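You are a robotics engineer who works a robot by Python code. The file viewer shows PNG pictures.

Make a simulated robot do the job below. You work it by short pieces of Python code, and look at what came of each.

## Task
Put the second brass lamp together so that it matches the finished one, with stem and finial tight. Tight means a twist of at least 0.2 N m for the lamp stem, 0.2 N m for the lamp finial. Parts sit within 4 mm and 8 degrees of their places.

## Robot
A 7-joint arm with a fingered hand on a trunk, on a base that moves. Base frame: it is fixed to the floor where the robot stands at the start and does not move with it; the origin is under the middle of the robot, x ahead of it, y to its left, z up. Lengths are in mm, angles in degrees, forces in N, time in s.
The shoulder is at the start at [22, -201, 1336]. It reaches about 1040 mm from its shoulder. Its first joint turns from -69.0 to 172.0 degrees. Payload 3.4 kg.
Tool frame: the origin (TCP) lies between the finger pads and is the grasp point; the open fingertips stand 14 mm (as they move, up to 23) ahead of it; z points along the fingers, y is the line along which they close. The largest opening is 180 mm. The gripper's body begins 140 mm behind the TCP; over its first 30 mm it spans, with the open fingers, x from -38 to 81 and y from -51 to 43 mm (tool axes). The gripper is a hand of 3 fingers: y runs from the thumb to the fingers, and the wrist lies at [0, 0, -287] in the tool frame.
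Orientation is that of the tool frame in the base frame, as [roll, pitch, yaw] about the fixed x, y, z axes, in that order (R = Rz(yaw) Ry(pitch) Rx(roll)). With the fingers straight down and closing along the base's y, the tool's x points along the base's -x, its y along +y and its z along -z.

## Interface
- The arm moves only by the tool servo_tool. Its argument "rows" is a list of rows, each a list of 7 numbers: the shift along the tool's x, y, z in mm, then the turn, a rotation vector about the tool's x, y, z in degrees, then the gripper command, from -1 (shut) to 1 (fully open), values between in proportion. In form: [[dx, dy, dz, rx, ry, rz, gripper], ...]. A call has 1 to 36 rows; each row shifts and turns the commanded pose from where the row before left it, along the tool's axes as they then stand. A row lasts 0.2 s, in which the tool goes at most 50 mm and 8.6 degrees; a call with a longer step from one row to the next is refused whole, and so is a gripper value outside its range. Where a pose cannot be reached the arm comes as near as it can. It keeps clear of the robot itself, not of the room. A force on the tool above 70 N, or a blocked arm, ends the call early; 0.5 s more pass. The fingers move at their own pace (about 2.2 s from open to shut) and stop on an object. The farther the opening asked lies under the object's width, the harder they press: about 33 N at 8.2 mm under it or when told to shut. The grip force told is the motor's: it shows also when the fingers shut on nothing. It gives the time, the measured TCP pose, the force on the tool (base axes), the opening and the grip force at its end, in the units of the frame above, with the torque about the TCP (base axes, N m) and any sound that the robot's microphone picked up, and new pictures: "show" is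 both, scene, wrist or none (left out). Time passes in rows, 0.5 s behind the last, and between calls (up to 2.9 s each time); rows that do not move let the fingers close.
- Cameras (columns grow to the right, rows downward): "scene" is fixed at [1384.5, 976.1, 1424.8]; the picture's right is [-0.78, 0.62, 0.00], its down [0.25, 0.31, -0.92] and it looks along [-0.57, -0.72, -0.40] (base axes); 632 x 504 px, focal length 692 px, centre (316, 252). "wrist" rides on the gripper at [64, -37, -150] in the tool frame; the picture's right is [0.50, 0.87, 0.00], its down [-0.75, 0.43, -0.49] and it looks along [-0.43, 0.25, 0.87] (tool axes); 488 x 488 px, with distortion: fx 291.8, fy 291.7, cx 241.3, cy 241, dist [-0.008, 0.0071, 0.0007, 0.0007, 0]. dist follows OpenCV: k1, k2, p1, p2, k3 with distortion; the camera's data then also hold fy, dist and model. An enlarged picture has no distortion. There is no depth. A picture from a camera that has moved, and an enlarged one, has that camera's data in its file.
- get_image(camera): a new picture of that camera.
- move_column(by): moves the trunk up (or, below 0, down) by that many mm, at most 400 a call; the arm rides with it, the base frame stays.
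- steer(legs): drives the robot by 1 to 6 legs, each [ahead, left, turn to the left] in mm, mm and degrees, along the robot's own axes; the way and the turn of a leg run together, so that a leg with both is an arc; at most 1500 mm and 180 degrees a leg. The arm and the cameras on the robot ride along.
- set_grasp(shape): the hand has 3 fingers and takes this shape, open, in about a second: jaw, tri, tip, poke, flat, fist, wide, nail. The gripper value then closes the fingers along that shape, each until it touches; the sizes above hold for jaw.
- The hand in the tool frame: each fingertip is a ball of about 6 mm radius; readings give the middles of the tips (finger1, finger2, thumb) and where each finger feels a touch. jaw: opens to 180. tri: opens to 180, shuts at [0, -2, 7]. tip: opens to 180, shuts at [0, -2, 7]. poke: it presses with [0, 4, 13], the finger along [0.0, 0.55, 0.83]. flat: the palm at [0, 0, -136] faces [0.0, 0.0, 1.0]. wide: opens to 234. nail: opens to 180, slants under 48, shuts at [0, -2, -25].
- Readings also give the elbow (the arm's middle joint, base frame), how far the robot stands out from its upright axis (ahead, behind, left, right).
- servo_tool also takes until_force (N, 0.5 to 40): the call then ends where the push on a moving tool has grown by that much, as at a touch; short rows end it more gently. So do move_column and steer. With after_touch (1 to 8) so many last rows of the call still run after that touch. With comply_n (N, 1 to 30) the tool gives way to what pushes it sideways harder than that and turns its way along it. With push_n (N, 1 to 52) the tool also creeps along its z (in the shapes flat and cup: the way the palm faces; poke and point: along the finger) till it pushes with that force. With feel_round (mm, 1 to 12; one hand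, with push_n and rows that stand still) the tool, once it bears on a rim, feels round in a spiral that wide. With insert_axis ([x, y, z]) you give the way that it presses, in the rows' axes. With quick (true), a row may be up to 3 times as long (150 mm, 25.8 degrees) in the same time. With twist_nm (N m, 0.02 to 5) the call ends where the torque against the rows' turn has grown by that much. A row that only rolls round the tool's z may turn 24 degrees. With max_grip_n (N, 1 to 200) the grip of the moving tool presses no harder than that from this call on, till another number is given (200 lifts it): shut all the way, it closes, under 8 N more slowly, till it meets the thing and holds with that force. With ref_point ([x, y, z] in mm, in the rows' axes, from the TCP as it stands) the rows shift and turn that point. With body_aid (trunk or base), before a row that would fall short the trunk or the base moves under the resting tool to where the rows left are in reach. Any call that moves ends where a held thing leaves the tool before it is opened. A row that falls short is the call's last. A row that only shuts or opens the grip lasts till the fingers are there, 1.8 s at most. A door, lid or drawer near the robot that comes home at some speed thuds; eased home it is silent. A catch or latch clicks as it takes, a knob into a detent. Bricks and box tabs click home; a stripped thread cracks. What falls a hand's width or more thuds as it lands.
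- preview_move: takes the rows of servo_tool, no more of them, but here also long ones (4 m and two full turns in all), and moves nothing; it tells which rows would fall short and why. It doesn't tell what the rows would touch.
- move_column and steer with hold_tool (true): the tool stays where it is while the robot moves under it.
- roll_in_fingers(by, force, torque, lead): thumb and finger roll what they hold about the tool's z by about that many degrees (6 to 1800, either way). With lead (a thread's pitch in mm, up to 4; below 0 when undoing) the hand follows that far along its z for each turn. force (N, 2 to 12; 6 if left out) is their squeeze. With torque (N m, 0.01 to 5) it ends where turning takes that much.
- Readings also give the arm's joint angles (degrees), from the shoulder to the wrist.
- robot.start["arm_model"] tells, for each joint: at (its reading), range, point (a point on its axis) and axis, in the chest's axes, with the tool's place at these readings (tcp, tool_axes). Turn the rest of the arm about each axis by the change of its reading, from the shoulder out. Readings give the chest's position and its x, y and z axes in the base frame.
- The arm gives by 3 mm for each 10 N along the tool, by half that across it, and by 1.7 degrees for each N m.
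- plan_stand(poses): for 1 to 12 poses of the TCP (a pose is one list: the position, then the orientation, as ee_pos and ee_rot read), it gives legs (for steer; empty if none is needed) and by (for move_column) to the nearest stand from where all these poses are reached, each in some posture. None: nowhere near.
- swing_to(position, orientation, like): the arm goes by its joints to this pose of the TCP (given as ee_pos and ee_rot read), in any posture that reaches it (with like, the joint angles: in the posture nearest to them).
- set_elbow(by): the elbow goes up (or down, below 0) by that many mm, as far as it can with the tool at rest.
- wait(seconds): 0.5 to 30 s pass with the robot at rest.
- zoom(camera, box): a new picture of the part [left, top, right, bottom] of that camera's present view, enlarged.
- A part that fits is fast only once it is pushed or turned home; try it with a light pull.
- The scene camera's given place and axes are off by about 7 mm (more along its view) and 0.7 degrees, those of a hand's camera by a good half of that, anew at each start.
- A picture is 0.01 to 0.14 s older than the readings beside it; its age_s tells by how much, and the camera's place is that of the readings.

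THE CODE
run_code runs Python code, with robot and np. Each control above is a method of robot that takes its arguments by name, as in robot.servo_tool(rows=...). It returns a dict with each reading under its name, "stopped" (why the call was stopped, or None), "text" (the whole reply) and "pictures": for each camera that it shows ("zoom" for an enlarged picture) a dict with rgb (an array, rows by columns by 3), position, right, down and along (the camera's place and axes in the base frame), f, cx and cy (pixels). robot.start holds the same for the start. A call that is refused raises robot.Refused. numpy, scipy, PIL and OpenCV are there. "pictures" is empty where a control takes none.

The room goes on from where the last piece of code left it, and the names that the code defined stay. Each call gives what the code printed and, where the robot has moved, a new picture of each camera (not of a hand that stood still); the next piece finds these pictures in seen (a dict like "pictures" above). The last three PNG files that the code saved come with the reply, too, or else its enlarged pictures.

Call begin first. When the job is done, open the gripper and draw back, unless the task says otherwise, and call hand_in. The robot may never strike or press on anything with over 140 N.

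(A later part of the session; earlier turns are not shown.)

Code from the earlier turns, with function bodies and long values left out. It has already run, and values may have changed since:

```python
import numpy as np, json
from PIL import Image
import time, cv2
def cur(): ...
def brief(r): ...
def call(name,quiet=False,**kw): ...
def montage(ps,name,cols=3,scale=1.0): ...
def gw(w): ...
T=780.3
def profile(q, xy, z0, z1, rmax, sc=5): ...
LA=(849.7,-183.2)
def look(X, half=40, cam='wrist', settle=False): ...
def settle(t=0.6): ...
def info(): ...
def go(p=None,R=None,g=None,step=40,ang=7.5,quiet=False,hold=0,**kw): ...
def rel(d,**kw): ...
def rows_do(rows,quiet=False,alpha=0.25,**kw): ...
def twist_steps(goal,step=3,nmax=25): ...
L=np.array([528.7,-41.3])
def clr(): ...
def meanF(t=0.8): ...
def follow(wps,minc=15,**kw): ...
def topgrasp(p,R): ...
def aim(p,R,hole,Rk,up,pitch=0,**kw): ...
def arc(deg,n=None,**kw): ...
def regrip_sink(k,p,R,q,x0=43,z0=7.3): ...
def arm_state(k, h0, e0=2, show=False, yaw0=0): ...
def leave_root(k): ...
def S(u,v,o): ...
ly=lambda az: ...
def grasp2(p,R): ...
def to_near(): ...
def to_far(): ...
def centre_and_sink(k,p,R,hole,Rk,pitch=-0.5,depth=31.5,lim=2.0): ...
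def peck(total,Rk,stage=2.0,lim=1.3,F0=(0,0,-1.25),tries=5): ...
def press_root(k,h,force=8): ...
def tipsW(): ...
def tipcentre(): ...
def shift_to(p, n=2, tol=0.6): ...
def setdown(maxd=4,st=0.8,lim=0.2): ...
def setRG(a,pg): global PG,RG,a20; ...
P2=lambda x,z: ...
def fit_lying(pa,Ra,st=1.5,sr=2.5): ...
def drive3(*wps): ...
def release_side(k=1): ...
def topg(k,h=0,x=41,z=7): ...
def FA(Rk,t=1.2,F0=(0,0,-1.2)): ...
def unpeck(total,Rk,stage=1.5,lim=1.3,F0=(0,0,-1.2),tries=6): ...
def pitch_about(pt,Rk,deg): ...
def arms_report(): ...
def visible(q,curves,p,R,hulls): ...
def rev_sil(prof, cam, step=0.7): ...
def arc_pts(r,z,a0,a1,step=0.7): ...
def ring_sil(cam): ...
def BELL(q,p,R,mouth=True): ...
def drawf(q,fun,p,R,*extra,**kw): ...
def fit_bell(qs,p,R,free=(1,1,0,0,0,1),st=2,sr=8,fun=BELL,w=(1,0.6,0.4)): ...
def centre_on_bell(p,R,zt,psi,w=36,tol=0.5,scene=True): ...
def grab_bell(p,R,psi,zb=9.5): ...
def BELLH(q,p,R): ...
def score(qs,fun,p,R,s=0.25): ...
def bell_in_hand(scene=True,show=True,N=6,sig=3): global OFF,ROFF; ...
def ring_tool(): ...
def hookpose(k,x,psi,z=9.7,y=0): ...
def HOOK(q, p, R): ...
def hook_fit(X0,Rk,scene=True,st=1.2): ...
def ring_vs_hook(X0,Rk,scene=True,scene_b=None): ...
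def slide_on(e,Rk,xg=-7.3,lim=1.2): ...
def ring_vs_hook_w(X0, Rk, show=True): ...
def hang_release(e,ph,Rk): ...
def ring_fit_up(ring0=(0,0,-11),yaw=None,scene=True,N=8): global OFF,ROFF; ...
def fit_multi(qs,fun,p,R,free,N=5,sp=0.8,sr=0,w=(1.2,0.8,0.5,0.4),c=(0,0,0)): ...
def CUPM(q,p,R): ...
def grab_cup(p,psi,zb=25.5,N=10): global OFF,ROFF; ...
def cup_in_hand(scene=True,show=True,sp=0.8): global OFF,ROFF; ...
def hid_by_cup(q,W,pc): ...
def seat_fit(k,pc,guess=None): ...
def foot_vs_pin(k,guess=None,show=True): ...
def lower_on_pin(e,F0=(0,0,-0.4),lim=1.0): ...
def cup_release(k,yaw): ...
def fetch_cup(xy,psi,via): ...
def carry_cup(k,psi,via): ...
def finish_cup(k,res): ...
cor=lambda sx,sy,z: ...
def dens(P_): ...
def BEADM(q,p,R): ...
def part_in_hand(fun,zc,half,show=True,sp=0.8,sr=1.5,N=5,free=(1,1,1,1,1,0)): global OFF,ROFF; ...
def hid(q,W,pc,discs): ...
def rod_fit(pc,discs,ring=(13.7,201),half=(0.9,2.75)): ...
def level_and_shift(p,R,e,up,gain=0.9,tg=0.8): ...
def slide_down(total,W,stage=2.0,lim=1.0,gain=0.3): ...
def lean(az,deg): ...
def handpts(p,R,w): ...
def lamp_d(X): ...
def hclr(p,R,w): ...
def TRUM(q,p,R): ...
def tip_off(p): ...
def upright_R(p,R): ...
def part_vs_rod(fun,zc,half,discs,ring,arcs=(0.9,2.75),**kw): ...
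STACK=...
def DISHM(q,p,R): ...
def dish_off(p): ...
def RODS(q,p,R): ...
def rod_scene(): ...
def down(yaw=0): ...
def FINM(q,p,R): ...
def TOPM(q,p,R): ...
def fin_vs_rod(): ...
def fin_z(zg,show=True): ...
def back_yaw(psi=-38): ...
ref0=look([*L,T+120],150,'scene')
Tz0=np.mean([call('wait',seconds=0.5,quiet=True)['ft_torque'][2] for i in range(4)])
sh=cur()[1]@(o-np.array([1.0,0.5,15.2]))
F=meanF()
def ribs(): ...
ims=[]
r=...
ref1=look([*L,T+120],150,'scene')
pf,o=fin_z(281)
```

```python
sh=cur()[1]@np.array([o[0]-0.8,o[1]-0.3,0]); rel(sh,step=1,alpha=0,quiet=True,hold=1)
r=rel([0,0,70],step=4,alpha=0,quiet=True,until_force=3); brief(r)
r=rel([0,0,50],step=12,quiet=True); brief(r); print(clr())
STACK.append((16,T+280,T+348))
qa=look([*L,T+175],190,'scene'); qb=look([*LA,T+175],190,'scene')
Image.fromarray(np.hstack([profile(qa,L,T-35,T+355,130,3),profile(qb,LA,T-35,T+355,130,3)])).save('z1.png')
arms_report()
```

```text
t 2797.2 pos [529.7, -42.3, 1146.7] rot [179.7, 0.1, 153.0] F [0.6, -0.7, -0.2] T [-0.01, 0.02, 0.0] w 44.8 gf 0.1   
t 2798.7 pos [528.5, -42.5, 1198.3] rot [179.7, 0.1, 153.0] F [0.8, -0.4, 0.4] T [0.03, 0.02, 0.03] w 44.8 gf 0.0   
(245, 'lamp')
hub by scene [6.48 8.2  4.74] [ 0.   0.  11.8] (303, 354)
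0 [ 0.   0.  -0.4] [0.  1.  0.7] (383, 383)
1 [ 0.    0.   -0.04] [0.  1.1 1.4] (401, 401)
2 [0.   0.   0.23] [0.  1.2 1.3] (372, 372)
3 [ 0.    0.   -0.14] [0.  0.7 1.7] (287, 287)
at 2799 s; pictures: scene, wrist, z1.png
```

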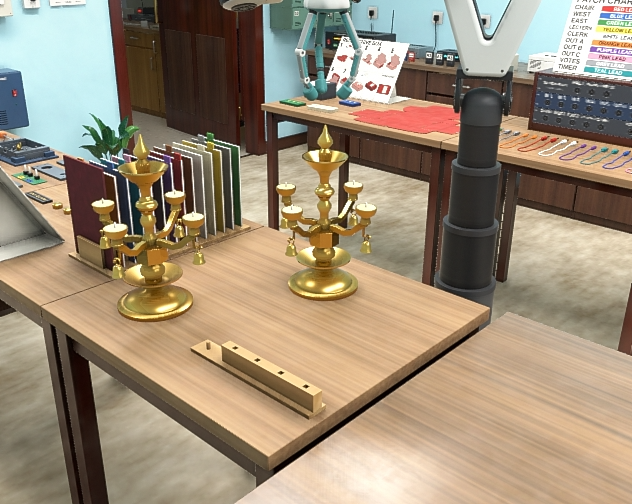

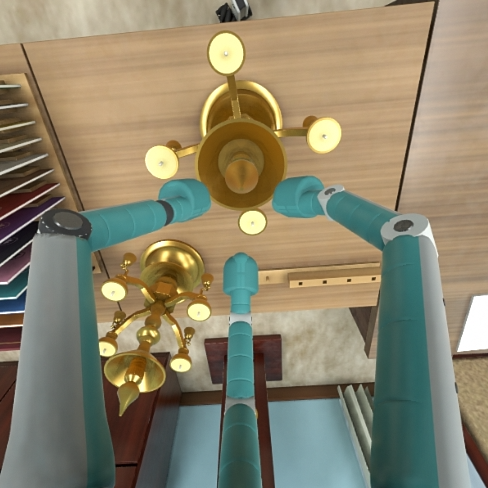

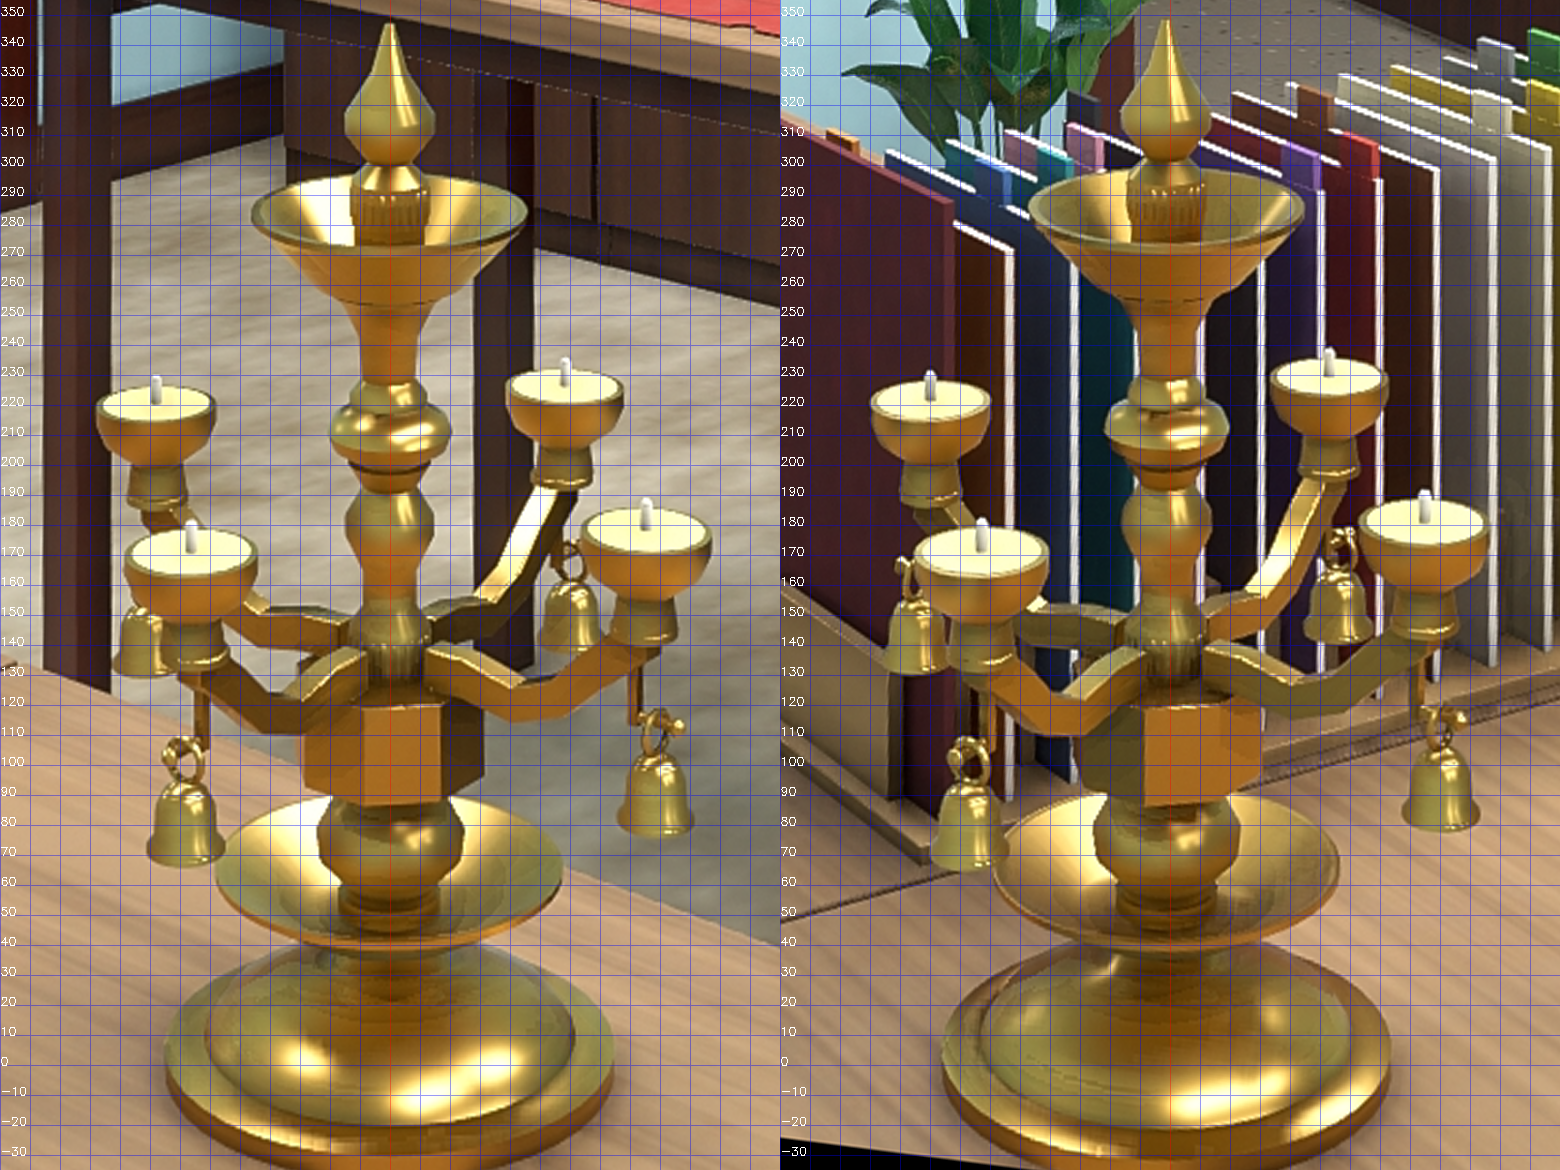

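```python
Rd=down(-38)
r=go([528,-42,1230],Rd,step=15,quiet=True)
ok=follow([(np.array([520,120,1250.]),Rd),(np.array([470,260,1250.]),Rd)]); print(ok)
r=go(g=1,hold=8,quiet=True); brief(r); info()
a=look([*L,T+120],60,'scene'); b=look([*LA,T+120],60,'scene')
c=look([*L,T+130],125,'scene'); d_=look([*LA,T+130],125,'scene')
montage([a['rgb'],b['rgb'],c['rgb'],d_['rgb']],'z1.png',cols=2)
now=robot.get_image(camera='scene')['pictures']['scene']['rgb']
montage([robot.start['pictures']['scene']['rgb'],now],'z2.png',cols=2)
```

```text
sim end [  91.   20.  -71.   95.   92. -109.   59.] ik err 0.0 worst (225, 'stack2')
t 2804.7 pos [470.9, 260.0, 1249.5] rot [-179.9, 0.0, 141.7] F [0.6, -0.4, 0.4] T [0.03, 0.02, -0.04] w 44.8 gf 0.1   
[97.8, 21.1, -81.7, 95.4, 98.3, -100.4, 58.8] (286, 'stack2')
True
t 2808.0 pos [470.9, 260.0, 1249.5] rot [-179.9, 0.0, 141.7] F [-0.3, 0.7, 0.1] T [-0.02, -0.03, 0.01] w 179.3 gf 0.0   
tips [[84.4, 48.0, 7.5], [-84.3, 48.1, 8.1], [-0.1, -96.1, 6.9]] touch None w 179.3 gf 0.0 J [97.8, 21.1, -81.7, 95.4, 98.3, -100.4, 58.8] elbow [494.8, -101.5, 1470.8]
at 2808 s; pictures: scene, wrist, z1.png, z2.png
```

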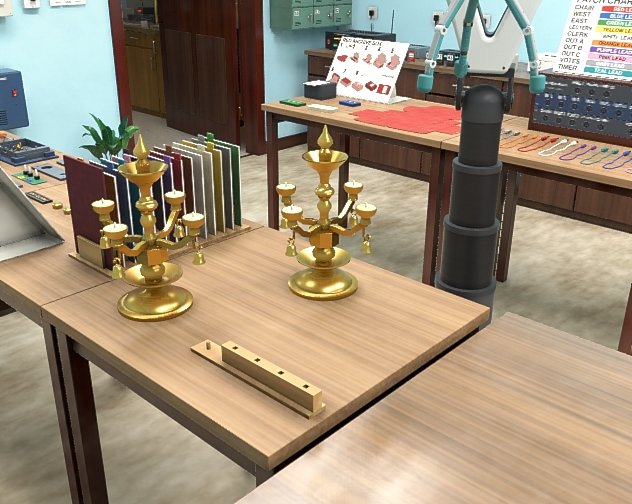

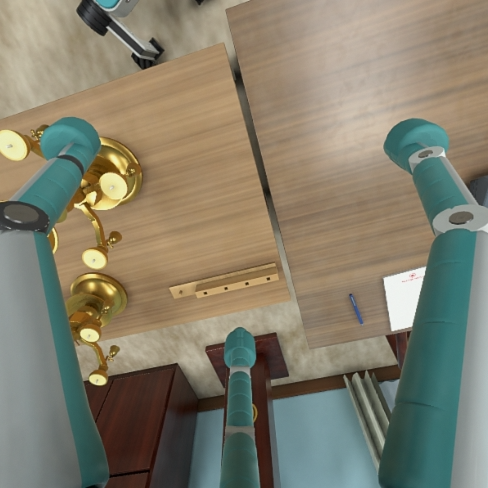

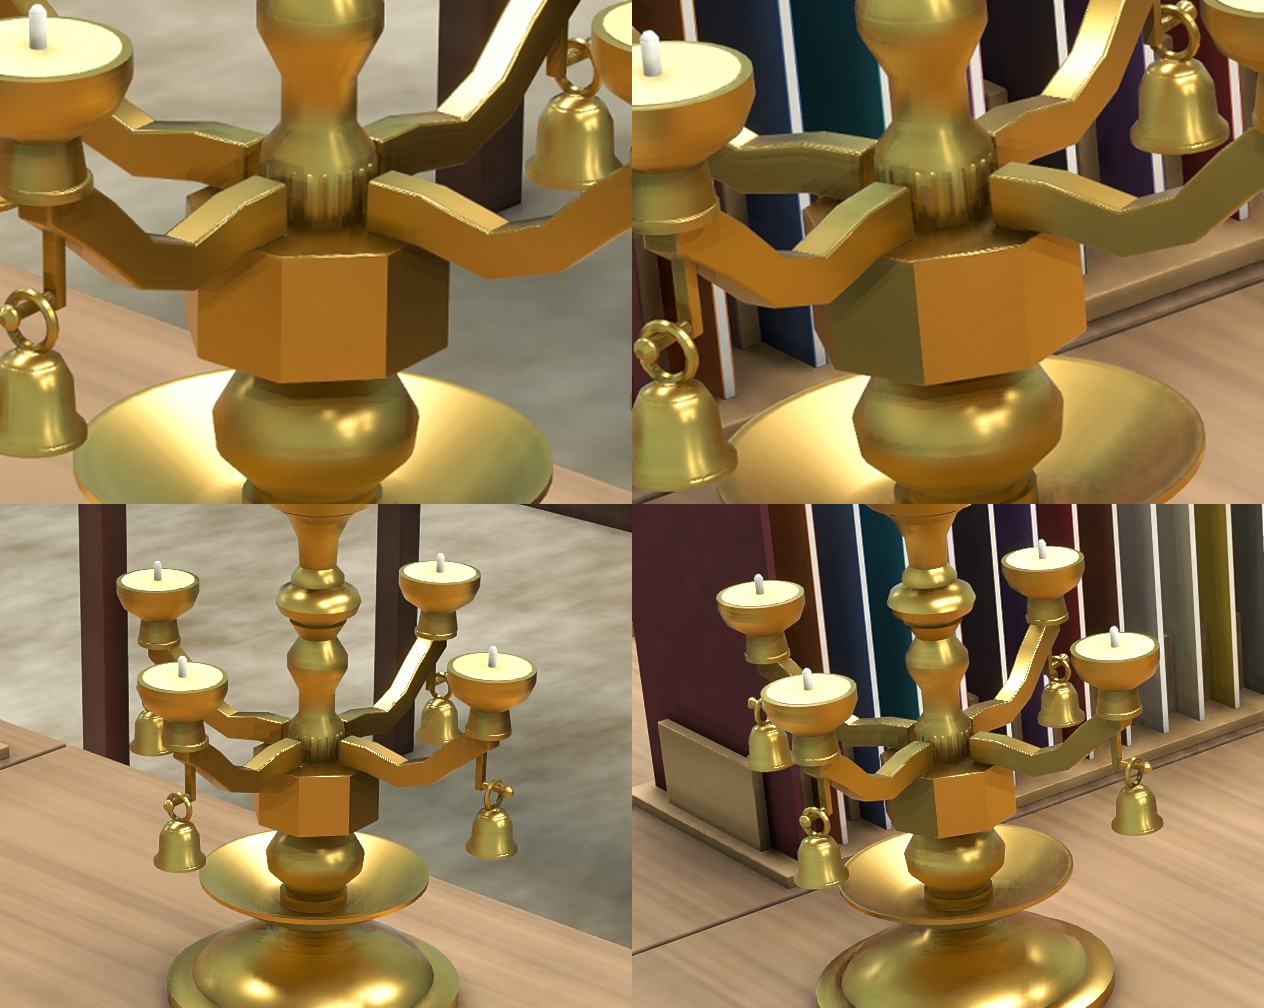

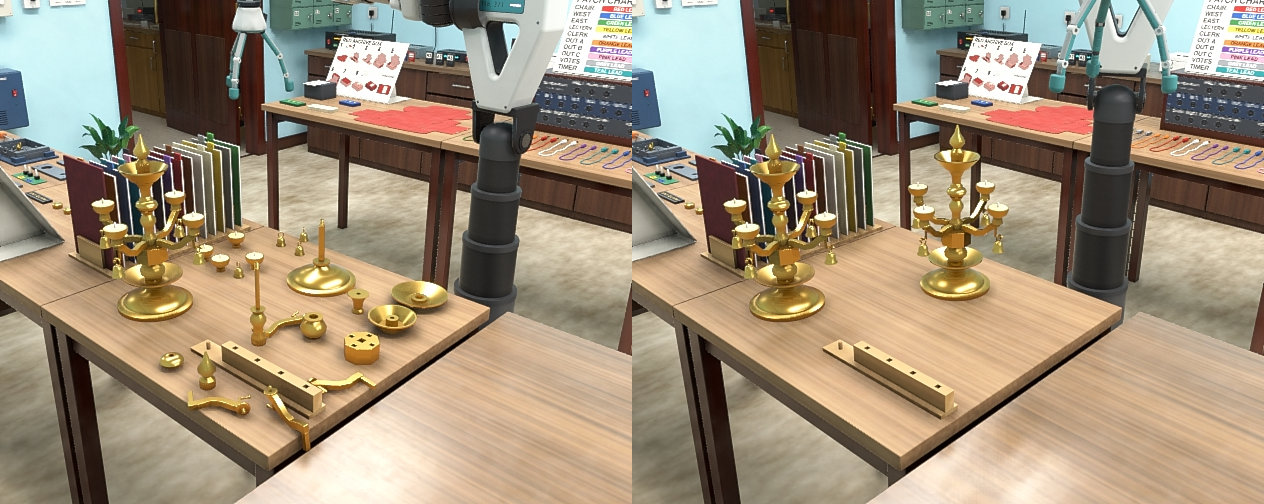

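Request:
hand_in()

```text
Handed in.
```

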